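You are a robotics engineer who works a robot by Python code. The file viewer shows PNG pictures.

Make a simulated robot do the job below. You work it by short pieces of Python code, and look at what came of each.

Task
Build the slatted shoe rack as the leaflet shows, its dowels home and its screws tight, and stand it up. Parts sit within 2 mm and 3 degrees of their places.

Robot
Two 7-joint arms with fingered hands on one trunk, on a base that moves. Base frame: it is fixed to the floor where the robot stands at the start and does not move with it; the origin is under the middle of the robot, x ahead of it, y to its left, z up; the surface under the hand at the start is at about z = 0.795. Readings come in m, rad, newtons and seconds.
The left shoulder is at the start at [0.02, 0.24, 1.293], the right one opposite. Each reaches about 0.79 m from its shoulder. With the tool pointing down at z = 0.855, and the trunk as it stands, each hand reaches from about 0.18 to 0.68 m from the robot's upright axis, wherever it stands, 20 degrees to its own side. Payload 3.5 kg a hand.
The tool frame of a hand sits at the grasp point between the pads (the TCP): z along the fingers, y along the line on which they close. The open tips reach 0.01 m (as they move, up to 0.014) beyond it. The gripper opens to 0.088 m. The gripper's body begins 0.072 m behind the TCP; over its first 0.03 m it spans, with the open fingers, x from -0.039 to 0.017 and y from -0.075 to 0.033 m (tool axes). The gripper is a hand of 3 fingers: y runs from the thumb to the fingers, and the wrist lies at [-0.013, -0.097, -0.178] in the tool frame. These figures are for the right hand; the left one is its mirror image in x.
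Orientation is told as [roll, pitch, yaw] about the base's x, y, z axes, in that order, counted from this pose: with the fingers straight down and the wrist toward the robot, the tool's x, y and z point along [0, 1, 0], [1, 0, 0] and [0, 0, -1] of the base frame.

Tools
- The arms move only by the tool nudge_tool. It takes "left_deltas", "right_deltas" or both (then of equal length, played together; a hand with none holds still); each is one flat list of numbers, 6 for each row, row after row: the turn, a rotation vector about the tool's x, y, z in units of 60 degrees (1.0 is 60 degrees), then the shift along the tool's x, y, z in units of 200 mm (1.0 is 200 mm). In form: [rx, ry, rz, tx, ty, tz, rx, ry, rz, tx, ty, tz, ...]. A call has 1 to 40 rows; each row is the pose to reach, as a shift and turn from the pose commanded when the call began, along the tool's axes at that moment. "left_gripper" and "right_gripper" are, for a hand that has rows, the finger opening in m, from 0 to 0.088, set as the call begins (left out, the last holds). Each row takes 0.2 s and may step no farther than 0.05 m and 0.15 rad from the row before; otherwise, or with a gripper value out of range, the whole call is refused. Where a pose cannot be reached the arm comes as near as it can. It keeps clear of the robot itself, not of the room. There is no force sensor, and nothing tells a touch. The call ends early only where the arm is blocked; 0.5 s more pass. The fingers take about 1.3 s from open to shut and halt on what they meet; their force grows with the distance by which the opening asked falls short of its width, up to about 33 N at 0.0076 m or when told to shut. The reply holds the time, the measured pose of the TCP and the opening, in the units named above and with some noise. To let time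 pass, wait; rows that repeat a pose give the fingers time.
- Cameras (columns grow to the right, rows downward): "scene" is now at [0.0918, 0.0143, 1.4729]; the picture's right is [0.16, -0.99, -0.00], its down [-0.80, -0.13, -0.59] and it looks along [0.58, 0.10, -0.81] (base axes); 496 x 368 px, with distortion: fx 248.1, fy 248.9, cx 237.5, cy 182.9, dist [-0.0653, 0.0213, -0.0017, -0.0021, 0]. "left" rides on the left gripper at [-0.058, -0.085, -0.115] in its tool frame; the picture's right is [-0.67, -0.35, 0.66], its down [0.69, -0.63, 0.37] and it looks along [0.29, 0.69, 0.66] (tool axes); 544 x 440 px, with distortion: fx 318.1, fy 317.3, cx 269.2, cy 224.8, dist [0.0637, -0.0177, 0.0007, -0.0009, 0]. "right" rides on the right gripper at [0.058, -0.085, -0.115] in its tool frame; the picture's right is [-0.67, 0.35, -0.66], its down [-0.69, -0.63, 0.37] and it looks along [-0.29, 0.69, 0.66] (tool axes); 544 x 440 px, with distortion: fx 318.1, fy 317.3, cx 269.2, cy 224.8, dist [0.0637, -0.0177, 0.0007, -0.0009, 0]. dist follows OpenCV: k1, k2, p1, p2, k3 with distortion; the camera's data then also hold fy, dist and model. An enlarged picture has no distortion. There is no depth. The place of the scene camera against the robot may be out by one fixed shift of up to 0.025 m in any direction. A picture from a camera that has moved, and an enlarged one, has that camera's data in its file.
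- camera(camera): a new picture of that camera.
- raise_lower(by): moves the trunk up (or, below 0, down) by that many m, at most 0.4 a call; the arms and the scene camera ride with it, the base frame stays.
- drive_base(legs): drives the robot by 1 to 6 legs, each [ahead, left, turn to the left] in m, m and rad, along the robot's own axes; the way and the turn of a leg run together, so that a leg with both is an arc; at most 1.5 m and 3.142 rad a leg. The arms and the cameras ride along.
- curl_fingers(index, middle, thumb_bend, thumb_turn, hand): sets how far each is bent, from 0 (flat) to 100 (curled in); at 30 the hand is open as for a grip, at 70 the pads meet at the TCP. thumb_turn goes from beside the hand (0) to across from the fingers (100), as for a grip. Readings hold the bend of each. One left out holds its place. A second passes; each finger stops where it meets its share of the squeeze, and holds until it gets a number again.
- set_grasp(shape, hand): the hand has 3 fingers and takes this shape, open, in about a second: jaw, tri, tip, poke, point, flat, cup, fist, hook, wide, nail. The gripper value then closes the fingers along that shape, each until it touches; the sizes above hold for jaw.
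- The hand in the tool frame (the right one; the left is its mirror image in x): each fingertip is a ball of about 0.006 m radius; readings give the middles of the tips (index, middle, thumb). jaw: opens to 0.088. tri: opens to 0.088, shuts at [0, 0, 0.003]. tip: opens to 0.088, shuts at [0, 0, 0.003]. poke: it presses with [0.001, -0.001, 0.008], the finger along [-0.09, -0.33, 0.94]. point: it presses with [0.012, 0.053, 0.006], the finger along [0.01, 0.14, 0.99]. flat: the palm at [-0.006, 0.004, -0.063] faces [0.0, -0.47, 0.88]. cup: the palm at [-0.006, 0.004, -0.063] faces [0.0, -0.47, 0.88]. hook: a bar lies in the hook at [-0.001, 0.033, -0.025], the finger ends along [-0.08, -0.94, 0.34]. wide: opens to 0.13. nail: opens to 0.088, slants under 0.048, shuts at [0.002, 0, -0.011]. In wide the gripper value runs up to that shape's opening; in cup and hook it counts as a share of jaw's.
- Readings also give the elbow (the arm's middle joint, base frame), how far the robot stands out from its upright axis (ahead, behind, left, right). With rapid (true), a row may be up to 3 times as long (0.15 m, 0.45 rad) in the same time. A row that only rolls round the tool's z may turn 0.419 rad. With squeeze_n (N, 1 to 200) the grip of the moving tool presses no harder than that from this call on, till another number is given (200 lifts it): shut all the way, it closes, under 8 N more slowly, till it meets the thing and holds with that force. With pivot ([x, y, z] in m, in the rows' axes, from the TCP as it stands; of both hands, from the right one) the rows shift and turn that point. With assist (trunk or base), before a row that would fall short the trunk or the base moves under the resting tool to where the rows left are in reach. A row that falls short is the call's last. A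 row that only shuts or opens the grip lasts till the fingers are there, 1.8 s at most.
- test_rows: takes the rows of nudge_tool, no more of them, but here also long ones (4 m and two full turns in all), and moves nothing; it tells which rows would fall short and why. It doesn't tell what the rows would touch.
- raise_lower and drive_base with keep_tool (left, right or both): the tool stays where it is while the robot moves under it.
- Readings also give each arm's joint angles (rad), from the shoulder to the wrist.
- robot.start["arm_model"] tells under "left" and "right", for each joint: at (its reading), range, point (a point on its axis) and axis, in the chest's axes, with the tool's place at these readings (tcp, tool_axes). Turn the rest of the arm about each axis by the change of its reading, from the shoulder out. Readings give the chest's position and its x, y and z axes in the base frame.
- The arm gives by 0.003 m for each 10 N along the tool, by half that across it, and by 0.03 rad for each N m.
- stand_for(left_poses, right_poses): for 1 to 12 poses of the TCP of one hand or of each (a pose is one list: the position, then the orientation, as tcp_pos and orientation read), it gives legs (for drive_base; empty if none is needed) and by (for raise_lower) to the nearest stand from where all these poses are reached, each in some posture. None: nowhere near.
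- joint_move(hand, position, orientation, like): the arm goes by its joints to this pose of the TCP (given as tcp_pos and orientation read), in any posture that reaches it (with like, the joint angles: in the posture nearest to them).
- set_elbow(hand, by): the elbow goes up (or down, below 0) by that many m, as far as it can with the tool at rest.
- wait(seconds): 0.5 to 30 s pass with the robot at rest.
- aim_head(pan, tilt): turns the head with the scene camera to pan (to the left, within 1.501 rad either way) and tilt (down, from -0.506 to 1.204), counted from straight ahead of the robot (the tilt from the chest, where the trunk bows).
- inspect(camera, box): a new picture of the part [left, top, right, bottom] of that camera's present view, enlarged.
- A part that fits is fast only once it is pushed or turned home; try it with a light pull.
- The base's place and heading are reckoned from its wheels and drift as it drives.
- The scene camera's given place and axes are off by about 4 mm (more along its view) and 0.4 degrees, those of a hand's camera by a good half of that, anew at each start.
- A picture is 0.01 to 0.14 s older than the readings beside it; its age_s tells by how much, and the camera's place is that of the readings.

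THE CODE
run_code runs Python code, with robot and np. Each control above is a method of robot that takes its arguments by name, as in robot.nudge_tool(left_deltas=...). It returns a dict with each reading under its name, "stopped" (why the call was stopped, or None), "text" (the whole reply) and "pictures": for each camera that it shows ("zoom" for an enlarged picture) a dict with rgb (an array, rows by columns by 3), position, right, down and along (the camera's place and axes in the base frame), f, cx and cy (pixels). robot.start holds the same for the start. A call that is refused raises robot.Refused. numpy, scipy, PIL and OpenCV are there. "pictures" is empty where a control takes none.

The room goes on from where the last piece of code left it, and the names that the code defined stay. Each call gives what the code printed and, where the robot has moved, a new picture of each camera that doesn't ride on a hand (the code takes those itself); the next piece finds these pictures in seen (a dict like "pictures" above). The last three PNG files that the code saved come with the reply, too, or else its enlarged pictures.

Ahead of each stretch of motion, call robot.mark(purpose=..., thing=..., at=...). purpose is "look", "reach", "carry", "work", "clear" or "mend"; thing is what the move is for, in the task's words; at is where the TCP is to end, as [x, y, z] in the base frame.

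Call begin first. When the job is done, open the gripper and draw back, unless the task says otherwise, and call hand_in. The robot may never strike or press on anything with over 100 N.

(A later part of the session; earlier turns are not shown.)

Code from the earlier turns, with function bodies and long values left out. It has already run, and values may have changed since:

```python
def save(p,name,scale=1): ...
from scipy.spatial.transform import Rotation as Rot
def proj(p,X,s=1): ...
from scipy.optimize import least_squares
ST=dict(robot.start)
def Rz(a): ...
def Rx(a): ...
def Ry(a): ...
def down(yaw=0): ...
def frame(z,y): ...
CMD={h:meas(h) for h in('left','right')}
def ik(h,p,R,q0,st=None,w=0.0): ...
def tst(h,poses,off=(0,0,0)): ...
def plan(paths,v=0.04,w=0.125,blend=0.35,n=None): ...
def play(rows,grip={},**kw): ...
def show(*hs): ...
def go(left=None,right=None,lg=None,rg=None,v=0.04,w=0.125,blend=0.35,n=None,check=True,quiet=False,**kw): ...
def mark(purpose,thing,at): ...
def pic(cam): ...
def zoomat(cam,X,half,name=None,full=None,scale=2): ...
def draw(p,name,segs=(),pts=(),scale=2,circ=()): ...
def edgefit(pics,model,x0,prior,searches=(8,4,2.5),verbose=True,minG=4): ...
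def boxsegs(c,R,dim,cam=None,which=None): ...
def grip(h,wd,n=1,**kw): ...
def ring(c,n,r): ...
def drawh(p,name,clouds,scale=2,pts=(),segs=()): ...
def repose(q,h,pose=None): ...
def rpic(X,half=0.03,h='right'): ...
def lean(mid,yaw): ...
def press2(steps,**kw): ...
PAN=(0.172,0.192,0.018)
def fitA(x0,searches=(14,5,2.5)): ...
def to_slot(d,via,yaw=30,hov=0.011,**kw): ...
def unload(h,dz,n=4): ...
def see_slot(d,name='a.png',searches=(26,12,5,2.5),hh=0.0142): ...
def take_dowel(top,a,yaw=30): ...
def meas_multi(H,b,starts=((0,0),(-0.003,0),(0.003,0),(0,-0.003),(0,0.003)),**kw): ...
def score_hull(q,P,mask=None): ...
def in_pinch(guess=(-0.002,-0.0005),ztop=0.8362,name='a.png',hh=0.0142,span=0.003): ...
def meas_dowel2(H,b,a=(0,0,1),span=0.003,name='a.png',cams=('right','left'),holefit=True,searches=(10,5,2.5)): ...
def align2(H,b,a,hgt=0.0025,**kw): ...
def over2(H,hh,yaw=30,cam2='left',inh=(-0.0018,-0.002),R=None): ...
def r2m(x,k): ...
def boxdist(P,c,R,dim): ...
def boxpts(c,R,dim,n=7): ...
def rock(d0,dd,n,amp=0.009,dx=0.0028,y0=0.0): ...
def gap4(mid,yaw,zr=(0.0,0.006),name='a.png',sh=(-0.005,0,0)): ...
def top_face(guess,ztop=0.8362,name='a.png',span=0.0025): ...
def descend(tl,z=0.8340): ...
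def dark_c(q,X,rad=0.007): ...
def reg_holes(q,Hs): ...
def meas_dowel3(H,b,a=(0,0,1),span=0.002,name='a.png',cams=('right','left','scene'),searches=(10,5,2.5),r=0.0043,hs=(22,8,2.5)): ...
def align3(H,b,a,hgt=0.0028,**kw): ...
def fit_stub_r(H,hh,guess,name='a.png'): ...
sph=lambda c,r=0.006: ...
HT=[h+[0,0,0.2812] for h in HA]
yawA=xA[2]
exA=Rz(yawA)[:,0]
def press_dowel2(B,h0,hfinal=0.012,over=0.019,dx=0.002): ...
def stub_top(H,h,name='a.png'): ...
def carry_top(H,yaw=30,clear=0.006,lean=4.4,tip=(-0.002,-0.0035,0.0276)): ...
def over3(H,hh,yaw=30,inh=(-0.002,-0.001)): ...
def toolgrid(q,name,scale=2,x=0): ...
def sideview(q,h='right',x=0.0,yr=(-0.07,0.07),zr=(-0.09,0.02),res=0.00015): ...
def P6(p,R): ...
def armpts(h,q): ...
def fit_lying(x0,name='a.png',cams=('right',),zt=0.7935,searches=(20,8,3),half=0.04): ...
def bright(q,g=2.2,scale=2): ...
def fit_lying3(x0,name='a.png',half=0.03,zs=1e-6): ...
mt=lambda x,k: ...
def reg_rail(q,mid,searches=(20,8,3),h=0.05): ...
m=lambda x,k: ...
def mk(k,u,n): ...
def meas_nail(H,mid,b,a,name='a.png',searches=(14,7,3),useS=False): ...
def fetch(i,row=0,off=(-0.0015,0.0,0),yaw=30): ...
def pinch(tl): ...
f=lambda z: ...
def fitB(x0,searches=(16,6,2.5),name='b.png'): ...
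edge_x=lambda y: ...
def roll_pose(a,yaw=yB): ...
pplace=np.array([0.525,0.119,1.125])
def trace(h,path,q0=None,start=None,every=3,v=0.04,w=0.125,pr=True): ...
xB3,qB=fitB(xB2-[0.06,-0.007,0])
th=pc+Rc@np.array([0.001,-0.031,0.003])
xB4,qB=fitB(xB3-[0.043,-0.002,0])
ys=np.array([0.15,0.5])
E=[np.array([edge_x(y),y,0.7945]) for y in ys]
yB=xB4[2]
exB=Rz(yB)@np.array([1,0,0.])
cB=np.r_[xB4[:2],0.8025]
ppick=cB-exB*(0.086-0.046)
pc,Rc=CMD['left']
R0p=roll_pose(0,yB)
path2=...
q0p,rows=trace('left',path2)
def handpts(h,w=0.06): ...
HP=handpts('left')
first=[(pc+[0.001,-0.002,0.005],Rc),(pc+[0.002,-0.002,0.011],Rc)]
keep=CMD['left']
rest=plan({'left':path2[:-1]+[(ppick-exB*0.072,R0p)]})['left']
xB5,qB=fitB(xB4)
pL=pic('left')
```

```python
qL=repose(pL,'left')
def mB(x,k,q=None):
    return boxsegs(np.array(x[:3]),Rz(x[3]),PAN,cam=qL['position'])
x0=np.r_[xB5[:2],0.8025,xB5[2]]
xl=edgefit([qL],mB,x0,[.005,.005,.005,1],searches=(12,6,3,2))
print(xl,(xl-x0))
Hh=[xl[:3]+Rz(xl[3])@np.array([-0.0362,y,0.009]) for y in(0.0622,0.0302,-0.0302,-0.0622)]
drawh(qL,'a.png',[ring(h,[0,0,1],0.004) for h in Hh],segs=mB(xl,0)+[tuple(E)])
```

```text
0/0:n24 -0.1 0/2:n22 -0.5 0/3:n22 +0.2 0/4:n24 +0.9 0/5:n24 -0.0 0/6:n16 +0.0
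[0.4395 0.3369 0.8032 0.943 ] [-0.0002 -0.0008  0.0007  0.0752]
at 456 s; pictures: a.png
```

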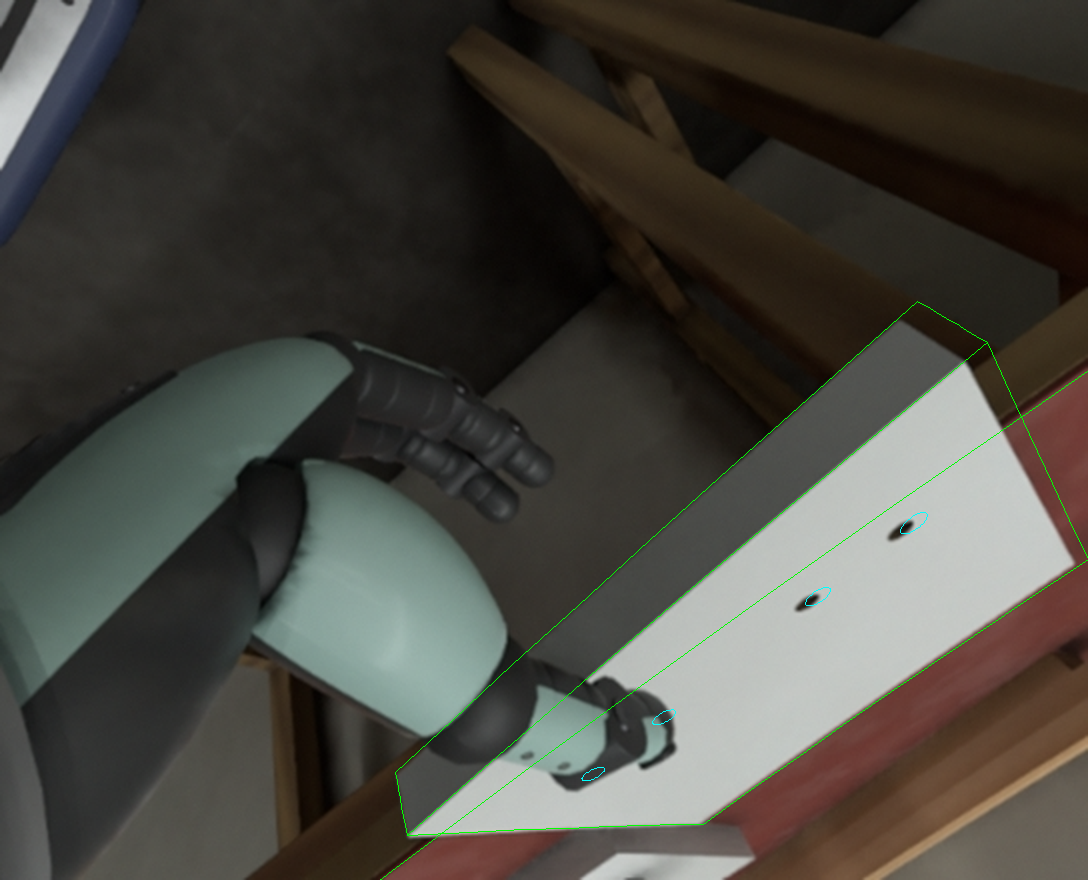

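```python
def pnp(q,L,UV,x0,s=2,free=(0,1,2,3,4,5),prior=(.02,.02,.02,5,5,5),Rb=np.eye(3)):
    """pose of a body: centre x[:3], R=Rz(x3)Ry(x4)Rx(x5)@Rb"""
    x0=np.array(x0,float); L=np.array(L,float); UV=np.array(UV,float); prior=np.array(prior,float)
    def f(x): return np.r_[(proj(q,x[:3]+L@(Rz(x[3])@Ry(x[4])@Rx(x[5])@Rb).T,s)-UV).ravel(),(x-x0)/prior]
    r=least_squares(f,x0,x_scale=prior); print('res',np.round(r.fun[:-6],1)); return r.x
a,b,c=0.086,0.096,0.009
L=[(-a,b,-c),(-a,b,c),(a,b,c),(-a,-b,c),(-a,-b,-c),(a,-b,c),(-0.0362,0.0622,c),(-0.0362,0.0302,c)]
UV=[(901,320),(966,364),(1073,564),(410,836),(397,776),(703,823),(901,531),(807,603)]
xl=pnp(qL,L,UV,np.r_[x0,0,0]); print(xl,xl[:4]-x0)
mB6=lambda x,k:boxsegs(np.array(x[:3]),Rz(x[3])@Ry(x[4])@Rx(x[5]),PAN,cam=qL['position'])
xl=edgefit([qL],mB6,xl,[.005,.005,.005,1,1,1],searches=(3,2)); print(xl,xl[:4]-x0)
draw(qL,'a.png',segs=mB6(xl,0));
```

```text
res [-0.5  0.8 -0.2 -1.6  1.  -0.8 -0.1  0.6  1.3 -0.5 -2.7  0.  -0.6  1.3  1.2  0.4]
[ 0.444   0.333   0.8012  1.1425  0.1926 -0.0621] [ 0.0042 -0.0047 -0.0013  0.2748]
0/0:n24 +0.0 0/1:n24 +0.0 0/2:n22 +0.1 0/3:n23 +0.1 0/4:n24 +0.0 0/5:n24 +0.1 0/6:n24 -0.0
[ 0.4431  0.3329  0.8013  1.113   0.04   -0.0808] [ 0.0033 -0.0047 -0.0012  0.2453]
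at 456 s; pictures: a.png
```

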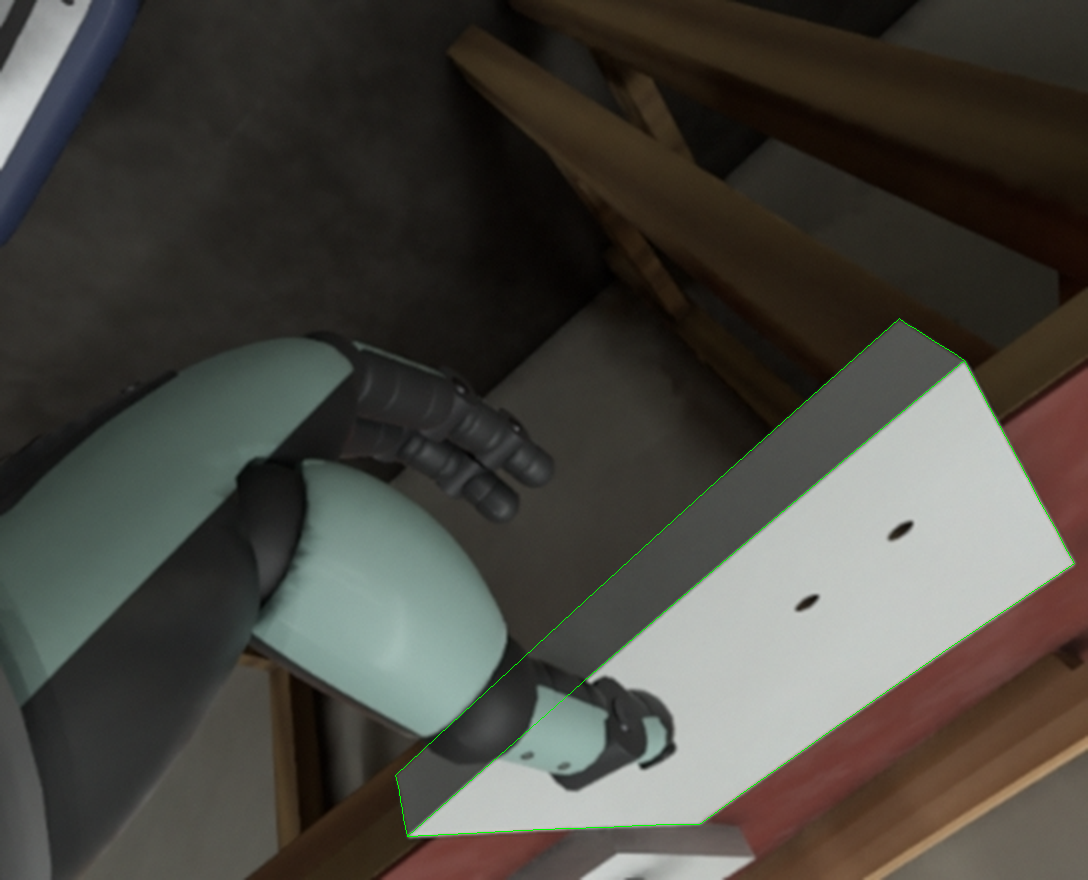

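```python
exB=Rz(xl[3])@np.array([1,0,0.]); R0p=roll_pose(0,xl[3])
ppick=xl[:3]-exB*(0.086-0.050)
mark('reach','second side panel',ppick)
go(left=[(ppick,R0p)],v=0.025)
grip('left',0.0,squeeze_n=33)
pL=pic('left'); qL=repose(pL,'left')
xl2=edgefit([qL],mB6,xl,[.005,.005,.005,1,1,1],searches=(10,5,3,2)); print(xl2,xl2-xl)
draw(qL,'a.png',segs=mB6(xl2,0));
```

```text
left pos [0.4061 0.3312 0.8021] err mm [-1.  -1.   0.8] rot err deg [ 0.1  -0.02  0.4 ] w 0.0598 t 457.8
left pos [0.4063 0.3316 0.8022] err mm [-0.8 -0.6  0.9] rot err deg [0.04 0.03 0.34] w 0.0093 t 460.4
[[-0.0043, 0.0102, 0.0029], [0.0055, 0.0104, 0.0035], [-0.0005, -0.0143, 0.0022]] [66.0, 65.0, 63.0, 100.0]
0/0:n24 +0.0 0/1:n24 -0.0 0/2:n18 +0.0 0/3:n19 +0.3 0/4:n24 +0.0 0/5:n9 +0.7 0/6:n24 -0.0
[ 0.4428  0.3324  0.8008  0.5508 -0.0162  0.0279] [-0.0003 -0.0005 -0.0005 -0.5622 -0.0562  0.1087]
at 460 s; pictures: scene, a.png
```

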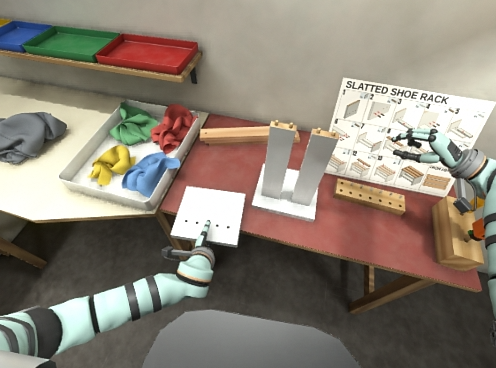

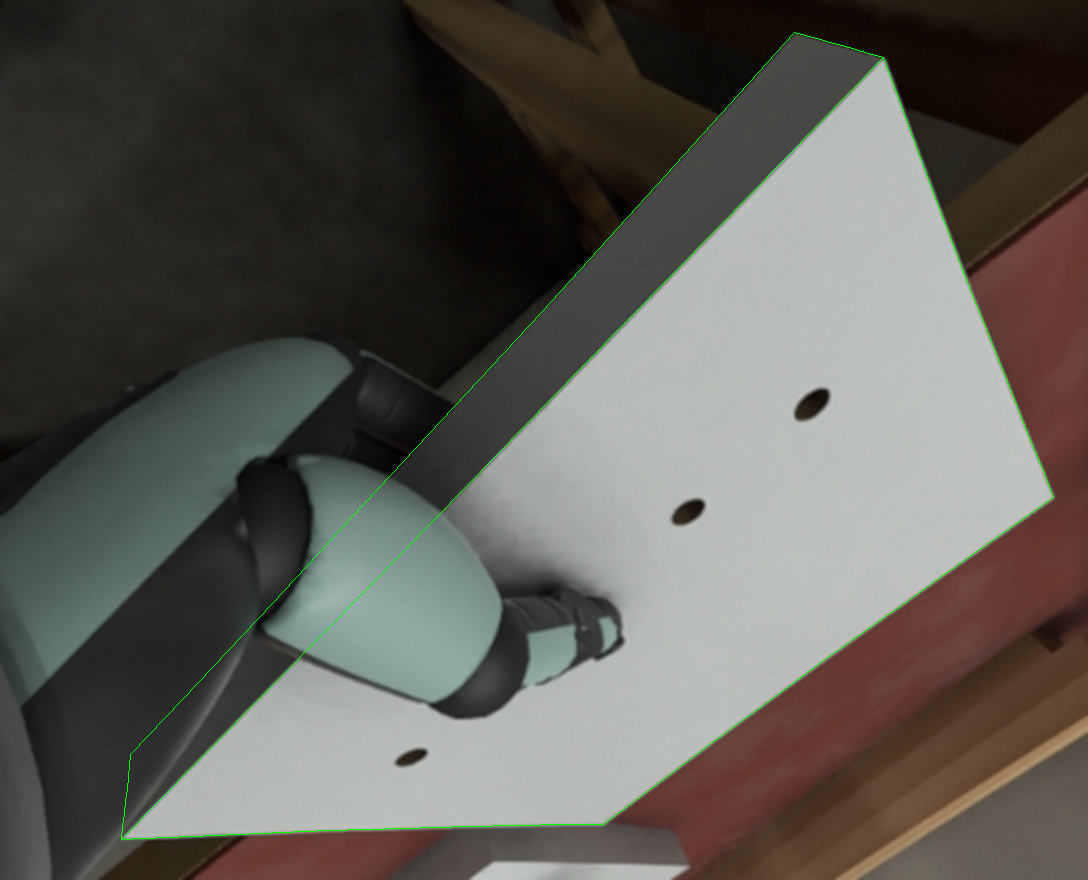

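```python
def panel_inhand(pose0,searches=(14,6,3,2),name='a.png'):
    """pose0=(c,R) of the panel in the left tool frame; returns refit"""
    q=repose(pic('left'),'left',(np.zeros(3),np.eye(3))); c0,R0_=pose0
    P=lambda x:(c0+x[:3],Rot.from_rotvec(np.radians(x[3:])).as_matrix()@R0_)
    m=lambda x,k:boxsegs(*P(x),PAN,cam=q['position'])
    x=edgefit([q],m,np.zeros(6),[.005,.005,.005,3,3,3],searches=searches); print('change',np.round(x[:3]*1000,2),np.round(x[3:],2))
    c,R=P(x); Hh=[c+R@np.array([-0.0362,y,0.009]) for y in(0.0622,0.0302,-0.0302,-0.0622)]
    drawh(q,name,[ring(h,R[:,2],0.004) for h in Hh],segs=m(x,0)); return (c,R),q
pc,Rc=CMD['left']
PB=(Rc.T@(xl2[:3]-pc),Rc.T@Rz(xl2[3])@Ry(xl2[4])@Rx(xl2[5])); print(PB)
mark('carry','second side panel',pplace)
play({'left':[(pc+[0,0,z],Rc) for z in (0.004,0.012,0.024,0.036,0.04)]}); show('left'); print(ST['left_fingertips'])
PB1,_=panel_inhand(PB,searches=(25,12,6,3,2))
```

```text
(array([0.0005, 0.0005, 0.0357]), array([[ 0.0098, -1.    ,  0.0005],
       [-0.0003, -0.0005, -1.    ],
       [ 1.    ,  0.0098, -0.0003]]))
left pos [0.4058 0.3318 0.8428] err mm [-1.3 -0.4  1.5] rot err deg [0.03 0.27 0.29] w 0.0078 t 461.6
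[[-0.0051, 0.0093, 0.0027], [0.0064, 0.0103, 0.0029], [-0.0022, -0.0131, 0.0022]]
0/0:n14 -0.2 0/1:n24 -0.0 0/2:n20 +0.2 0/3:n20 -0.0 0/4:n24 +0.0 0/5:n20 +0.1 0/6:n24 +0.0
change [-1.68  2.4   0.26] [-5.43 -1.65 -2.25]
at 462 s; pictures: scene, a.png
```

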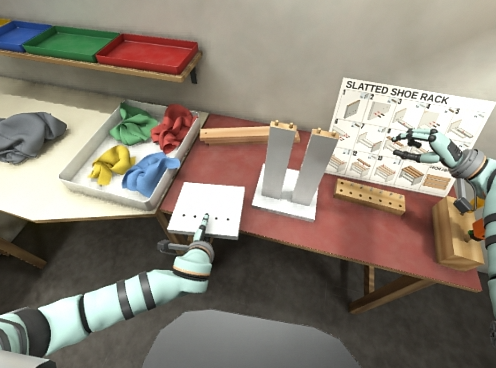

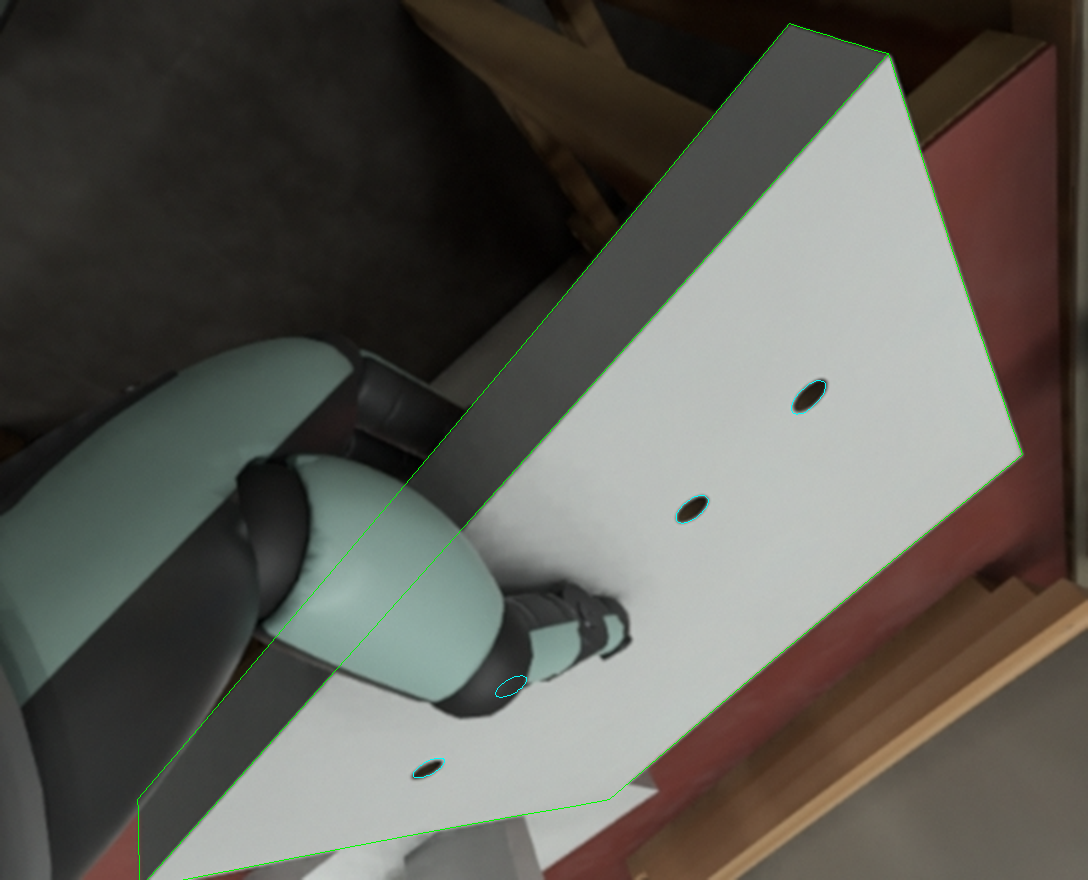

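```python
def flipR(a,yaw,extra=0): return Rz(yaw)@Ry(55*np.sin(np.radians(a))+extra)@Rx(-a)@frame([1,0,0],[0,0,-1])
pc,Rc=CMD['left']
As=np.array([0,10,45,90,135,165,180.]); Ps=np.array([pc,(0.39,0.345,0.93),(0.375,0.35,1.0),(0.37,0.35,1.05),(0.375,0.34,1.11),(0.40,0.31,1.15),(0.44,0.25,1.16)])
from scipy.interpolate import PchipInterpolator
fP=PchipInterpolator(As,Ps)
midT=np.mean(HT,axis=0); print(midT,HT)
phov=midT+np.array([0.002,-0.006,0.010+0.009+0.016])-exA*0.0
wp=[(fP(a),flipR(a,xl[3]+(yawA-xl[3])*a/180,-5*a/180)) for a in (3,10,22,35,50,70,90,110,130,145,160,172,180)]+[(phov+[-0.015,0.02,0.012],flipR(180,yawA,-5)),(phov,flipR(180,yawA,-5))]
q,rows=trace('left',wp,w=0.11)
rails=[(np.r_[(HT[i][:2]+HT[i+1][:2])/2,(1.103+0.8115)/2],Rz(yawA),(0.018,0.058,1.103-0.8115)) for i in(0,2)]
cl=[]
for p,R in rows:
    P=boxpts(p+R@PB[0],R@PB[1],PAN,15); cl.append((int(1000*min(boxdist(P,*r).min() for r in rails)),int(1000*(P[:,2].min()-0.795))))
print(cl); print(tst('left',rows[::2]))
```

```text
[0.5295 0.1184 1.0927] [array([0.5359, 0.1803, 1.0927]), array([0.5326, 0.1484, 1.0927]), array([0.5264, 0.0884, 1.0927]), array([0.5231, 0.0565, 1.0927])]
0 [0.405 0.334 0.854] [ 0.1   0.54 -0.93  1.81 -0.18 -1.17 -1.5 ] elbow [0.06 0.54 1.03] 
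3 [0.388 0.346 0.939] [ 0.07  0.67 -0.73  2.21  0.42 -1.43 -1.58] elbow [0.06 0.58 1.05] 
6 [0.38  0.349 0.974] [ 0.11  0.71 -0.53  2.32  0.93 -1.59 -1.45] elbow [0.07 0.59 1.06] 
9 [0.376 0.35  0.997] [ 0.17  0.74 -0.4   2.32  1.29 -1.65 -1.24] elbow [0.09 0.6  1.07] 
12 [0.373 0.35  1.018] [ 0.18  0.76 -0.29  2.31  1.49 -1.63 -1.02] elbow [0.09 0.6  1.08] 
15 [0.371 0.35  1.038] [ 0.13  0.74 -0.19  2.33  1.54 -1.55 -0.81] elbow [0.08 0.6  1.07] 
18 [0.37  0.349 1.06 ] [ 0.04  0.65 -0.09  2.4   1.42 -1.44 -0.63] elbow [0.05 0.58 1.05] 
21 [0.372 0.346 1.085] [-0.08  0.45 -0.02  2.49  1.21 -1.3  -0.57] elbow [0.01 0.54 1.02] 
23 [0.374 0.342 1.101] [-0.17  0.29 -0.01  2.51  1.06 -1.15 -0.63] elbow [-0.02  0.49  1.01] ERR 0.007
24 [0.375 0.34  1.108] [-0.22  0.21 -0.02  2.51  1.01 -1.05 -0.69] elbow [-0.03  0.47  1.  ] ERR 0.010
25 [0.377 0.337 1.116] [-0.26  0.14 -0.03  2.51  0.98 -0.93 -0.77] elbow [-0.04  0.45  1.  ] ERR 0.006
27 [0.383 0.33  1.13 ] [-0.32  0.05 -0.1   2.48  0.96 -0.65 -0.96] elbow [-0.06  0.41  1.  ] 
30 [0.399 0.31  1.148] [-0.28  0.13 -0.29  2.33  1.06 -0.04 -1.28] elbow [-0.05  0.44  1.  ] 
33 [0.43  0.266 1.158] [-0.02  0.26 -0.57  2.06  0.8   0.66 -1.25] elbow [0.03 0.47 1.  ] 
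36 [0.492 0.169 1.146] [ 0.26  0.02 -0.66  1.6   0.62  0.91 -1.24] elbow [0.11 0.39 1.01] 
39 [0.532 0.112 1.128] [ 0.46 -0.11 -0.66  1.24  0.53  1.08 -1.21] elbow [0.16 0.34 1.03] 
max joint step 0.29
[(44, 45), (48, 61), (54, 81), (59, 87), (62, 86), (65, 84), (68, 80), (71, 76), (75, 74), (80, 72), (85, 72), (91, 73), (98, 74), (105, 78), (113, 82), (122, 88), (132, 94), (142, 102), (151, 110), (156, 119), (156, 129), (152, 140), (144, 152), (132, 166), (118, 181), (102, 197), (87, 214), (71, 232), (56, 252), (41, 272), (25, 293), (13, 313), (25, 333), (44, 347), (53, 349), (45, 343), (37, 338), (30, 332), (28, 324), (21, 319)]
left hand would fall short: row 12, 13, 14 (row 12: joint 4 at its end (1 is at the shoulder); short by 0.004 m and 0.035 rad; another posture of the arm reaches the last pose; with assist the robot looks for a place from which the rows are in reach)
at 462 s; pictures: scene
```

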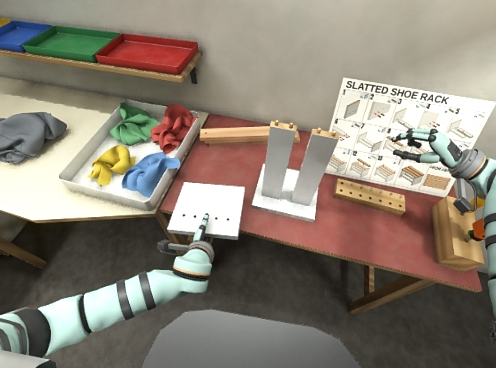

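```python
Ps=np.array([pc,(0.40,0.35,0.93),(0.41,0.375,0.995),(0.43,0.385,1.04),(0.44,0.375,1.10),(0.45,0.35,1.15),(0.47,0.29,1.165)])
fP=PchipInterpolator(As,Ps)
wp=[(fP(a),flipR(a,xl[3]+(yawA-xl[3])*a/180,-5*a/180)) for a in (3,10,22,35,50,70,90,110,130,145,160,172,180)]+[(phov+[-0.012,0.025,0.016],flipR(180,yawA,-5)),(phov,flipR(180,yawA,-5))]
q,rows=trace('left',wp,w=0.11)
cl=[]
for p,R in rows:
    P=boxpts(p+R@PB[0],R@PB[1],PAN,15); cl.append((int(1000*min(boxdist(P,*r).min() for r in rails)),int(1000*(P[:,2].min()-0.795))))
print(cl); print(len(rows),tst('left',rows[:40]))
```

```text
0 [0.406 0.335 0.854] [ 0.1   0.54 -0.93  1.81 -0.17 -1.16 -1.5 ] elbow [0.06 0.54 1.03] 
3 [0.401 0.353 0.938] [ 0.1   0.69 -0.72  2.18  0.44 -1.4  -1.59] elbow [0.06 0.58 1.05] 
6 [0.404 0.365 0.971] [ 0.17  0.77 -0.53  2.24  0.96 -1.5  -1.5 ] elbow [0.09 0.6  1.07] 
9 [0.409 0.374 0.992] [ 0.23  0.83 -0.41  2.19  1.34 -1.51 -1.36] elbow [0.1  0.62 1.09] 
12 [0.416 0.379 1.01 ] [ 0.26  0.85 -0.32  2.12  1.56 -1.48 -1.19] elbow [0.11 0.62 1.1 ] 
15 [0.425 0.383 1.028] [ 0.24  0.84 -0.23  2.09  1.63 -1.4  -1.01] elbow [0.11 0.62 1.1 ] 
18 [0.432 0.384 1.048] [ 0.17  0.78 -0.12  2.14  1.53 -1.28 -0.82] elbow [0.09 0.61 1.08] 
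21 [0.436 0.381 1.072] [ 0.06  0.63 -0.03  2.23  1.32 -1.13 -0.69] elbow [0.06 0.58 1.05] 
24 [0.439 0.376 1.096] [-0.04  0.4   0.03  2.29  1.12 -0.93 -0.7 ] elbow [0.03 0.52 1.02] 
27 [0.443 0.368 1.121] [-0.12  0.2   0.02  2.29  1.04 -0.63 -0.87] elbow [0.   0.47 1.  ] 
30 [0.449 0.352 1.145] [-0.13  0.21 -0.13  2.21  1.14 -0.12 -1.17] elbow [-0.    0.46  1.  ] 
33 [0.462 0.314 1.161] [ 0.03  0.36 -0.45  2.03  0.91  0.59 -1.17] elbow [0.05 0.5  1.01] 
36 [0.495 0.212 1.154] [ 0.23  0.12 -0.61  1.71  0.69  0.84 -1.2 ] elbow [0.11 0.42 1.  ] 
39 [0.528 0.121 1.133] [ 0.43 -0.09 -0.66  1.3   0.55  1.04 -1.22] elbow [0.15 0.35 1.03] 
40 [0.532 0.112 1.128] [ 0.46 -0.11 -0.66  1.24  0.53  1.08 -1.21] elbow [0.16 0.34 1.03] 
max joint step 0.29
[(45, 45), (49, 61), (57, 81), (63, 87), (69, 85), (75, 82), (81, 77), (87, 73), (94, 70), (101, 67), (108, 66), (116, 66), (125, 67), (135, 70), (145, 73), (155, 78), (166, 84), (176, 91), (177, 98), (174, 106), (165, 116), (152, 127), (137, 139), (124, 152), (111, 167), (100, 183), (90, 201), (81, 221), (73, 241), (65, 263), (57, 285), (49, 306), (43, 328), (45, 348), (56, 355), (52, 351), (47, 346), (38, 341), (31, 335), (28, 325), (21, 319)]
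41 every row is in reach
at 462 s; pictures: scene
```

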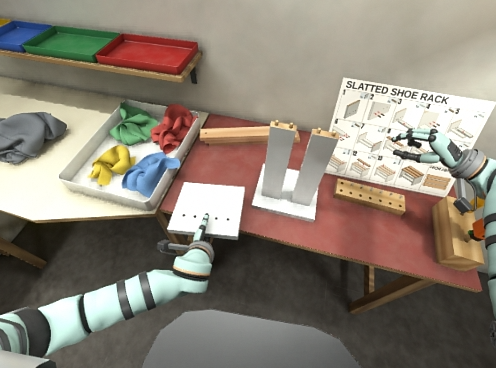

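```python
wp=wp[:-2]
mark('carry','second side panel',phov)
go(left=wp,w=0.11); print(ST['left_joint angles'],ST['left_fingertips'])
PB2,qq=panel_inhand(PB,searches=(30,14,6,3,2))
```

```text
left hand would fall short: row 36 (row 36: the arm would meet the robot's body; short by 0.001 m and 1.169 rad; another posture of the arm reaches the last pose; with assist the robot looks for a place from which the rows are in reach)
left fingertips at the last pose, as now bent (base frame): [[0.471, 0.283, 1.174], [0.472, 0.295, 1.175], [0.472, 0.287, 1.151]]
Traceback (most recent call last):
  File "code244", line 3, in <module>
    go(left=wp,w=0.11); print(ST['left_joint angles'],ST['left_fingertips'])
    ~~^^^^^^^^^^^^^^^^
  File "code12", line 55, in go
    if 'fall short' in t: print(t); raise RuntimeError('not in reach')
                                    ^^^^^^^^^^^^^^^^^^^^^^^^^^^^^^^^^^
RuntimeError: not in reach
at 462 s; pictures: scene
```

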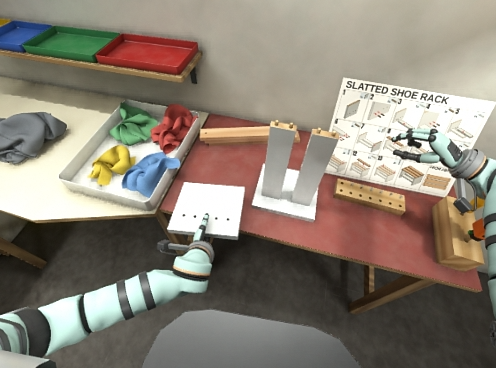

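```python
def flip_path(th=55,yb=0,pw=1.0,end=(0.47,0.27,1.165),mid=None):
    P=Ps.copy(); P[-1]=end
    if mid is not None: P[1:-1]=mid
    fP=PchipInterpolator(As,P); out=[]
    for a in (3,10,22,35,50,70,90,110,130,145,160,172,180):
        s=np.sin(np.radians(a)); t=th*(s if a<90 else s**pw); yy=xl[3]+(yawA-xl[3])*a/180+yb*np.sin(np.pi*(a/180)**2.2)
        out.append((fP(a),Rz(yy)@Ry(t-5*a/180)@Rx(-a)@frame([1,0,0],[0,0,-1])))
    return out
def qs(h,rows,q0=None):
    q=np.array(ST[h+'_joint angles'] if q0 is None else q0); Q=[q]
    for p,R in rows: q,e=ik(h,p,R,q); Q.append(q)
    return np.array(Q)
for th,yb,pw in [(55,0,1),(55,20,1),(55,-20,1),(55,-35,1),(50,0,3),(50,-20,3),(50,20,0.7),(55,30,1)]:
    w_=flip_path(th,yb,pw); rows=plan({'left':w_},0.04,0.115)['left']; Q=qs('left',rows)
    print(th,yb,pw,len(rows),'step',np.abs(np.diff(Q,axis=0)).max().round(2),'end',Q[-1].round(2),tst('left',rows[:40])[:110])
```

```text
55 0 1 35 step 0.3 end [ 0.12  0.26 -0.55  1.91  0.77  0.77 -1.16] every row is in reach
55 20 1 37 step 0.26 end [-0.02 -0.06 -0.31  1.9   0.09  0.52 -0.52] left hand would fall short: row 37 (row 37: the arm would meet the robot's body; short by 0.002 m and 1.239 ra
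55 -20 1 34 step 0.28 end [-0.09 -0.4  -0.07  1.89  2.61 -0.62 -2.61] left hand would fall short: row 32, 33, 34 (row 32: the arm would meet the robot's body; short by 0.003 m and 
55 -35 1 34 step 0.28 end [-0.09 -0.4  -0.07  1.89  2.61 -0.62 -2.61] left hand would fall short: row 34 (row 34: joint 3, 7 at its end (1 is at the shoulder); short by 0.003 m and
50 0 3 34 step 0.28 end [-0.09 -0.4  -0.07  1.89  2.61 -0.62 -2.61] every row is in reach
50 -20 3 33 step 0.25 end [-0.09 -0.4  -0.07  1.89  2.61 -0.62 -2.61] left hand would fall short: row 33 (row 33: joint 3, 7 at its end (1 is at the shoulder); short by 0.004 m and
50 20 0.7 36 step 0.25 end [-0.01 -0.04 -0.32  1.9   0.14  0.52 -0.56] left hand would fall short: row 36 (row 36: the arm would meet the robot's body; short by 0.001 m and 1.239 ra
55 30 1 38 step 0.26 end [-0.06 -0.23 -0.19  1.9  -0.41  0.53 -0.1 ] left hand would fall short: row 38 (row 38: the arm would meet the robot's body; short by 0.001 m and 1.257 ra
at 462 s; pictures: scene
```

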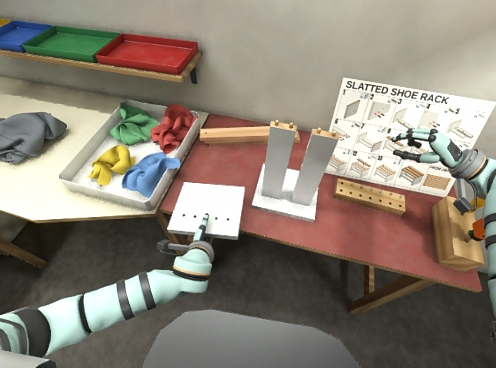

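```python
rng=np.random.default_rng(0)
def flip_path2(th,yb,pw,mid,end,tail=True):
    w_=flip_path(th,yb,pw,end,mid)
    if tail: w_+=[(np.array([0.47,0.12,1.15]),flipR(180,yawA,-5))]
    return w_
mids={'A':[(0.40,0.35,0.93),(0.41,0.375,0.995),(0.43,0.385,1.04),(0.44,0.375,1.10),(0.45,0.35,1.15)],
      'B':[(0.40,0.35,0.93),(0.41,0.36,0.995),(0.43,0.36,1.04),(0.43,0.34,1.08),(0.43,0.30,1.15)],
      'C':[(0.41,0.35,0.93),(0.44,0.38,0.995),(0.49,0.39,1.04),(0.51,0.38,1.09),(0.51,0.34,1.15)],
      'D':[(0.40,0.35,0.93),(0.42,0.36,0.99),(0.45,0.37,1.02),(0.46,0.36,1.03),(0.46,0.35,1.05)]}
ends={'A':(0.47,0.27,1.165),'B':(0.44,0.23,1.165),'C':(0.50,0.27,1.165),'D':(0.45,0.33,1.14)}
for k in mids:
  for th,yb,pw in [(55,0,1),(50,0,3),(50,25,2),(50,-20,2),(0,0,1)]:
    ok=0
    for t in range(3):
        mid=np.array(mids[k])+rng.normal(0,0.004,(5,3)); w_=flip_path2(th+rng.normal(),yb+rng.normal(),pw,mid,np.array(ends[k]))
        rows=plan({'left':w_},0.04,0.125)['left']; idx=np.unique(np.linspace(0,len(rows)-1,min(len(rows),40)).round().astype(int))
        s=tst('left',[rows[i] for i in idx]); ok+=s.startswith('every')
    Q=qs('left',rows); print(k,th,yb,pw,len(rows),'ok',ok,'step',np.abs(np.diff(Q,axis=0)).max().round(2),Q[-1].round(2),'' if ok==3 else s[28:110])
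```

```text
A 55 0 1 36 ok 3 step 0.32 [ 0.24 -0.1  -0.71  1.56  0.54  0.93 -1.3 ] 
A 50 0 3 36 ok 3 step 0.35 [-0.08 -0.4  -0.28  1.57  2.86 -0.78 -3.  ] 
A 50 25 2 38 ok 0 step 0.27 [ 0.05 -0.37 -0.46  1.55 -0.07  0.75 -0.8 ] row 34, 35, 36, 37, 38 (row 34: the arm would meet the robot's body; short by 0.00
A 50 -20 2 34 ok 0 step 0.38 [-0.08 -0.4  -0.28  1.57  2.86 -0.78 -3.  ] row 30 (row 30: joint 3, 5, 7 at its end (1 is at the shoulder); short by 0.024 m 
A 0 0 1 32 ok 3 step 0.17 [ 0.19 -0.17 -0.64  1.56  0.41  0.86 -1.19] 
B 55 0 1 35 ok 0 step 0.27 [ 0.23 -0.12 -0.69  1.56  0.51  0.91 -1.28] row 32 (row 32: joint 6, 7 at its end (1 is at the shoulder); short by 0.001 m and
B 50 0 3 35 ok 0 step 0.38 [-0.08 -0.4  -0.28  1.57  2.86 -0.78 -3.  ] row 32, 33 (row 32: joint 6, 7 at its end (1 is at the shoulder); short by 0.001 m
B 50 25 2 37 ok 0 step 0.25 [ 0.04 -0.39 -0.44  1.55 -0.13  0.75 -0.75] row 34, 35, 36, 37 (row 34: the arm would meet the robot's body; short by 0.011 m 
B 50 -20 2 34 ok 0 step 0.46 [-0.08 -0.4  -0.28  1.57  2.86 -0.78 -3.  ] row 31 (row 31: joint 3, 5 at its end (1 is at the shoulder); short by 0.025 m and
B 0 0 1 31 ok 0 step 0.16 [ 0.18 -0.17 -0.64  1.56  0.4   0.86 -1.18] row 28 (row 28: joint 6, 7 at its end (1 is at the shoulder); short by 0.001 m and
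C 55 0 1 36 ok 3 step 0.33 [ 0.25 -0.09 -0.73  1.56  0.57  0.95 -1.33] 
C 50 0 3 35 ok 3 step 0.27 [-0.08 -0.4  -0.28  1.57  2.86 -0.78 -3.  ] 
C 50 25 2 39 ok 0 step 0.26 [ 0.04 -0.39 -0.44  1.55 -0.13  0.75 -0.75] row 35, 36, 37, 38, 39 (row 35: the arm would meet the robot's body; short by 0.00
C 50 -20 2 35 ok 0 step 0.39 [-0.08 -0.4  -0.28  1.57  2.86 -0.78 -3.  ] row 31 (row 31: joint 3, 5 at its end (1 is at the shoulder); short by 0.023 m and
C 0 0 1 32 ok 3 step 0.15 [ 0.23 -0.11 -0.7   1.56  0.52  0.92 -1.28] 
D 55 0 1 38 ok 3 step 0.46 [-0.08 -0.4  -0.28  1.57  2.86 -0.78 -3.  ] 
D 50 0 3 37 ok 3 step 0.36 [-0.08 -0.4  -0.28  1.57  2.86 -0.78 -3.  ] 
D 50 25 2 40 ok 3 step 0.27 [ 0.07 -0.34 -0.49  1.55 -0.    0.76 -0.85] 
D 50 -20 2 36 ok 2 step 0.25 [-0.08 -0.4  -0.28  1.57  2.86 -0.78 -3.  ] row 30 (row 30: joint 3, 7 at its end (1 is at the shoulder); short by 0.023 m and
D 0 0 1 34 ok 3 step 0.15 [ 0.22 -0.13 -0.68  1.56  0.5   0.9  -1.26]
at 462 s; pictures: scene
```

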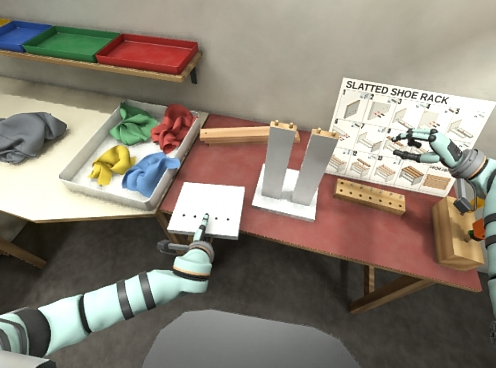

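```python
w_=flip_path2(55,0,1,np.array(mids['C']),np.array((0.50,0.27,1.17)),tail=False)+[(np.array([0.485,0.17,1.165]),flipR(180,yawA,-5)),(np.array([0.48,0.113,1.15]),flipR(180,yawA,-5))]
rows=plan({'left':w_},0.04,0.12)['left']
cl=[]
for p,R in rows:
    P=boxpts(p+R@PB[0],R@PB[1],PAN,15); cl.append((int(1000*min(boxdist(P,*r).min() for r in rails)),int(1000*(P[:,2].min()-0.795)),int(1000*min(boxdist(p+handpts('left',0.018)@R.T,*r).min() for r in rails))))
print(len(rows),cl); s=tst('left',rows[:40]); print(s)
assert s.startswith('every') and len(rows)<=40 and min(c[0] for c in cl)>25
mark('carry','second side panel',phov)
n1=25
play({'left':rows[:n1]}); show('left'); print(ST['left_joint angles'],ST['left_fingertips'],ST['left_elbow'])
rest=rows[n1:]; print(tst('left',rest))
PB2,qq=panel_inhand(PB,searches=(30,14,6,3,2))
```

```text
37 [(45, 45, 176), (49, 62, 179), (58, 83, 184), (65, 87, 187), (72, 84, 189), (79, 80, 191), (87, 75, 191), (95, 71, 191), (103, 68, 190), (112, 66, 189), (121, 66, 188), (132, 68, 186), (142, 70, 184), (154, 75, 181), (166, 80, 179), (179, 87, 175), (180, 94, 171), (168, 101, 168), (154, 110, 167), (142, 120, 167), (130, 131, 169), (121, 145, 171), (111, 161, 171), (102, 180, 168), (92, 201, 165), (81, 225, 161), (70, 251, 157), (58, 277, 152), (47, 303, 144), (39, 329, 133), (45, 352, 114), (60, 361, 89), (60, 359, 65), (57, 357, 59), (50, 350, 54), (48, 344, 52), (43, 342, 48)]
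every row is in reach
left pos [0.5083 0.3715 1.1089] err mm [-1.7 -0.6  0.6] rot err deg [ 0.37 -0.16  0.17] w 0.0065 t 467.1
[0.082, 0.265, 0.016, 2.077, 1.037, -0.641, -0.852] [[-0.0064, 0.006, 0.0019], [0.0082, 0.0136, 0.0042], [0.0091, -0.013, 0.0015]] [0.0662, 0.4829, 1.0035]
every row is in reach
0/2:n15 +0.2 0/3:n7 +1.0 0/4:n4 +0.4 0/5:n19 +1.0
change [ 5.22 -7.26  0.54] [10.06 -8.16 10.87]
at 467 s; pictures: scene, a.png
```

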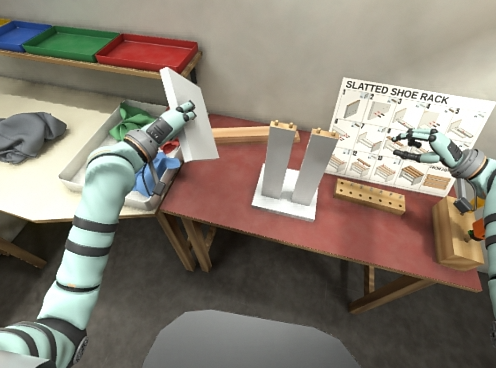

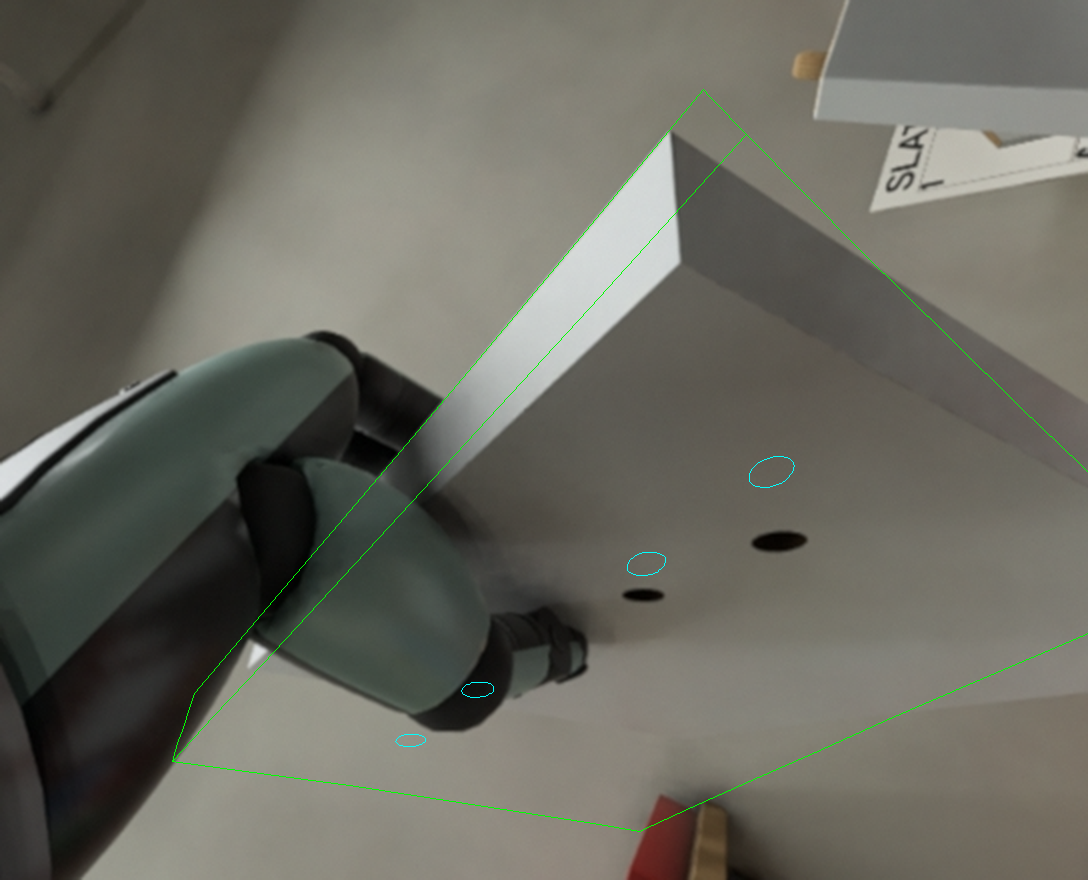

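```python
a,b,c=0.086,0.096,0.009
L=[(-a,b,-c),(-a,b,c),(-0.0362,0.0622,c),(-0.0362,0.0302,c),(-a,-b,c)]
UV=[(670,132),(680,263),(779,541),(643,595),(252,668)]
x=pnp(qq,L,UV,np.r_[PB[0],20,-15,10],Rb=PB[1],prior=(.05,.05,.05,30,30,30)); print(x)
PBg=(x[:3],Rz(x[3])@Ry(x[4])@Rx(x[5])@PB[1])
PB2,qq=panel_inhand(PBg,searches=(8,4,2))
print(PB2, np.degrees(Rot.from_matrix(PB2[1]@PB[1].T).as_rotvec()))
print([np.round(PB2[1].T@(np.array(t)-PB2[0]),4) for t in ST['left_fingertips']])
p,R=CMD['left']; print('world',p+R@PB2[0],R@PB2[1]); print('gravity in tool',R.T@[0,0,-1])
qs_=zoomat('scene',p,0.15); draw(qs_,'b.png',segs=boxsegs(p+R@PB2[0],R@PB2[1],PAN,cam=qs_['position']))
qr=rpic(p,0.15); save(qr,'c.png',2)
```

```text
res [-0.3  0.2 -0.1 -0.2 -0.7  0.8  2.4 -0.8 -1.  -0.3]
[ -0.0036  -0.0086   0.0344  26.7944 -18.7287   4.1639]
0/0:n9 -0.3 0/1:n10 +0.0 0/2:n4 -0.1 0/3:n14 +0.1 0/4:n13 -0.0 0/5:n5 +0.0 0/6:n18 +0.1 0/7:n24 +0.0
change [ 0.38 -0.44 -0.97] [-0.15  0.18  0.11]
(array([-0.0032, -0.009 ,  0.0334]), array([[-0.2413, -0.8478,  0.4723],
       [-0.2032, -0.4317, -0.8788],
       [ 0.9489, -0.308 , -0.0681]])) [  8.3471 -17.1981  27.3332]
[array([-0.0322,  0.0059, -0.0126]), array([-0.035 , -0.0104, -0.0125]), array([-0.0324,  0.0011,  0.0115])]
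world [0.5354 0.3726 1.0846] [[ 0.6889 -0.6994 -0.1906]
 [-0.138  -0.3847  0.9127]
 [-0.7116 -0.6024 -0.3615]]
gravity in tool [-0.5117 -0.7224  0.4651]
at 467 s; pictures: a.png, b.png, c.png
```

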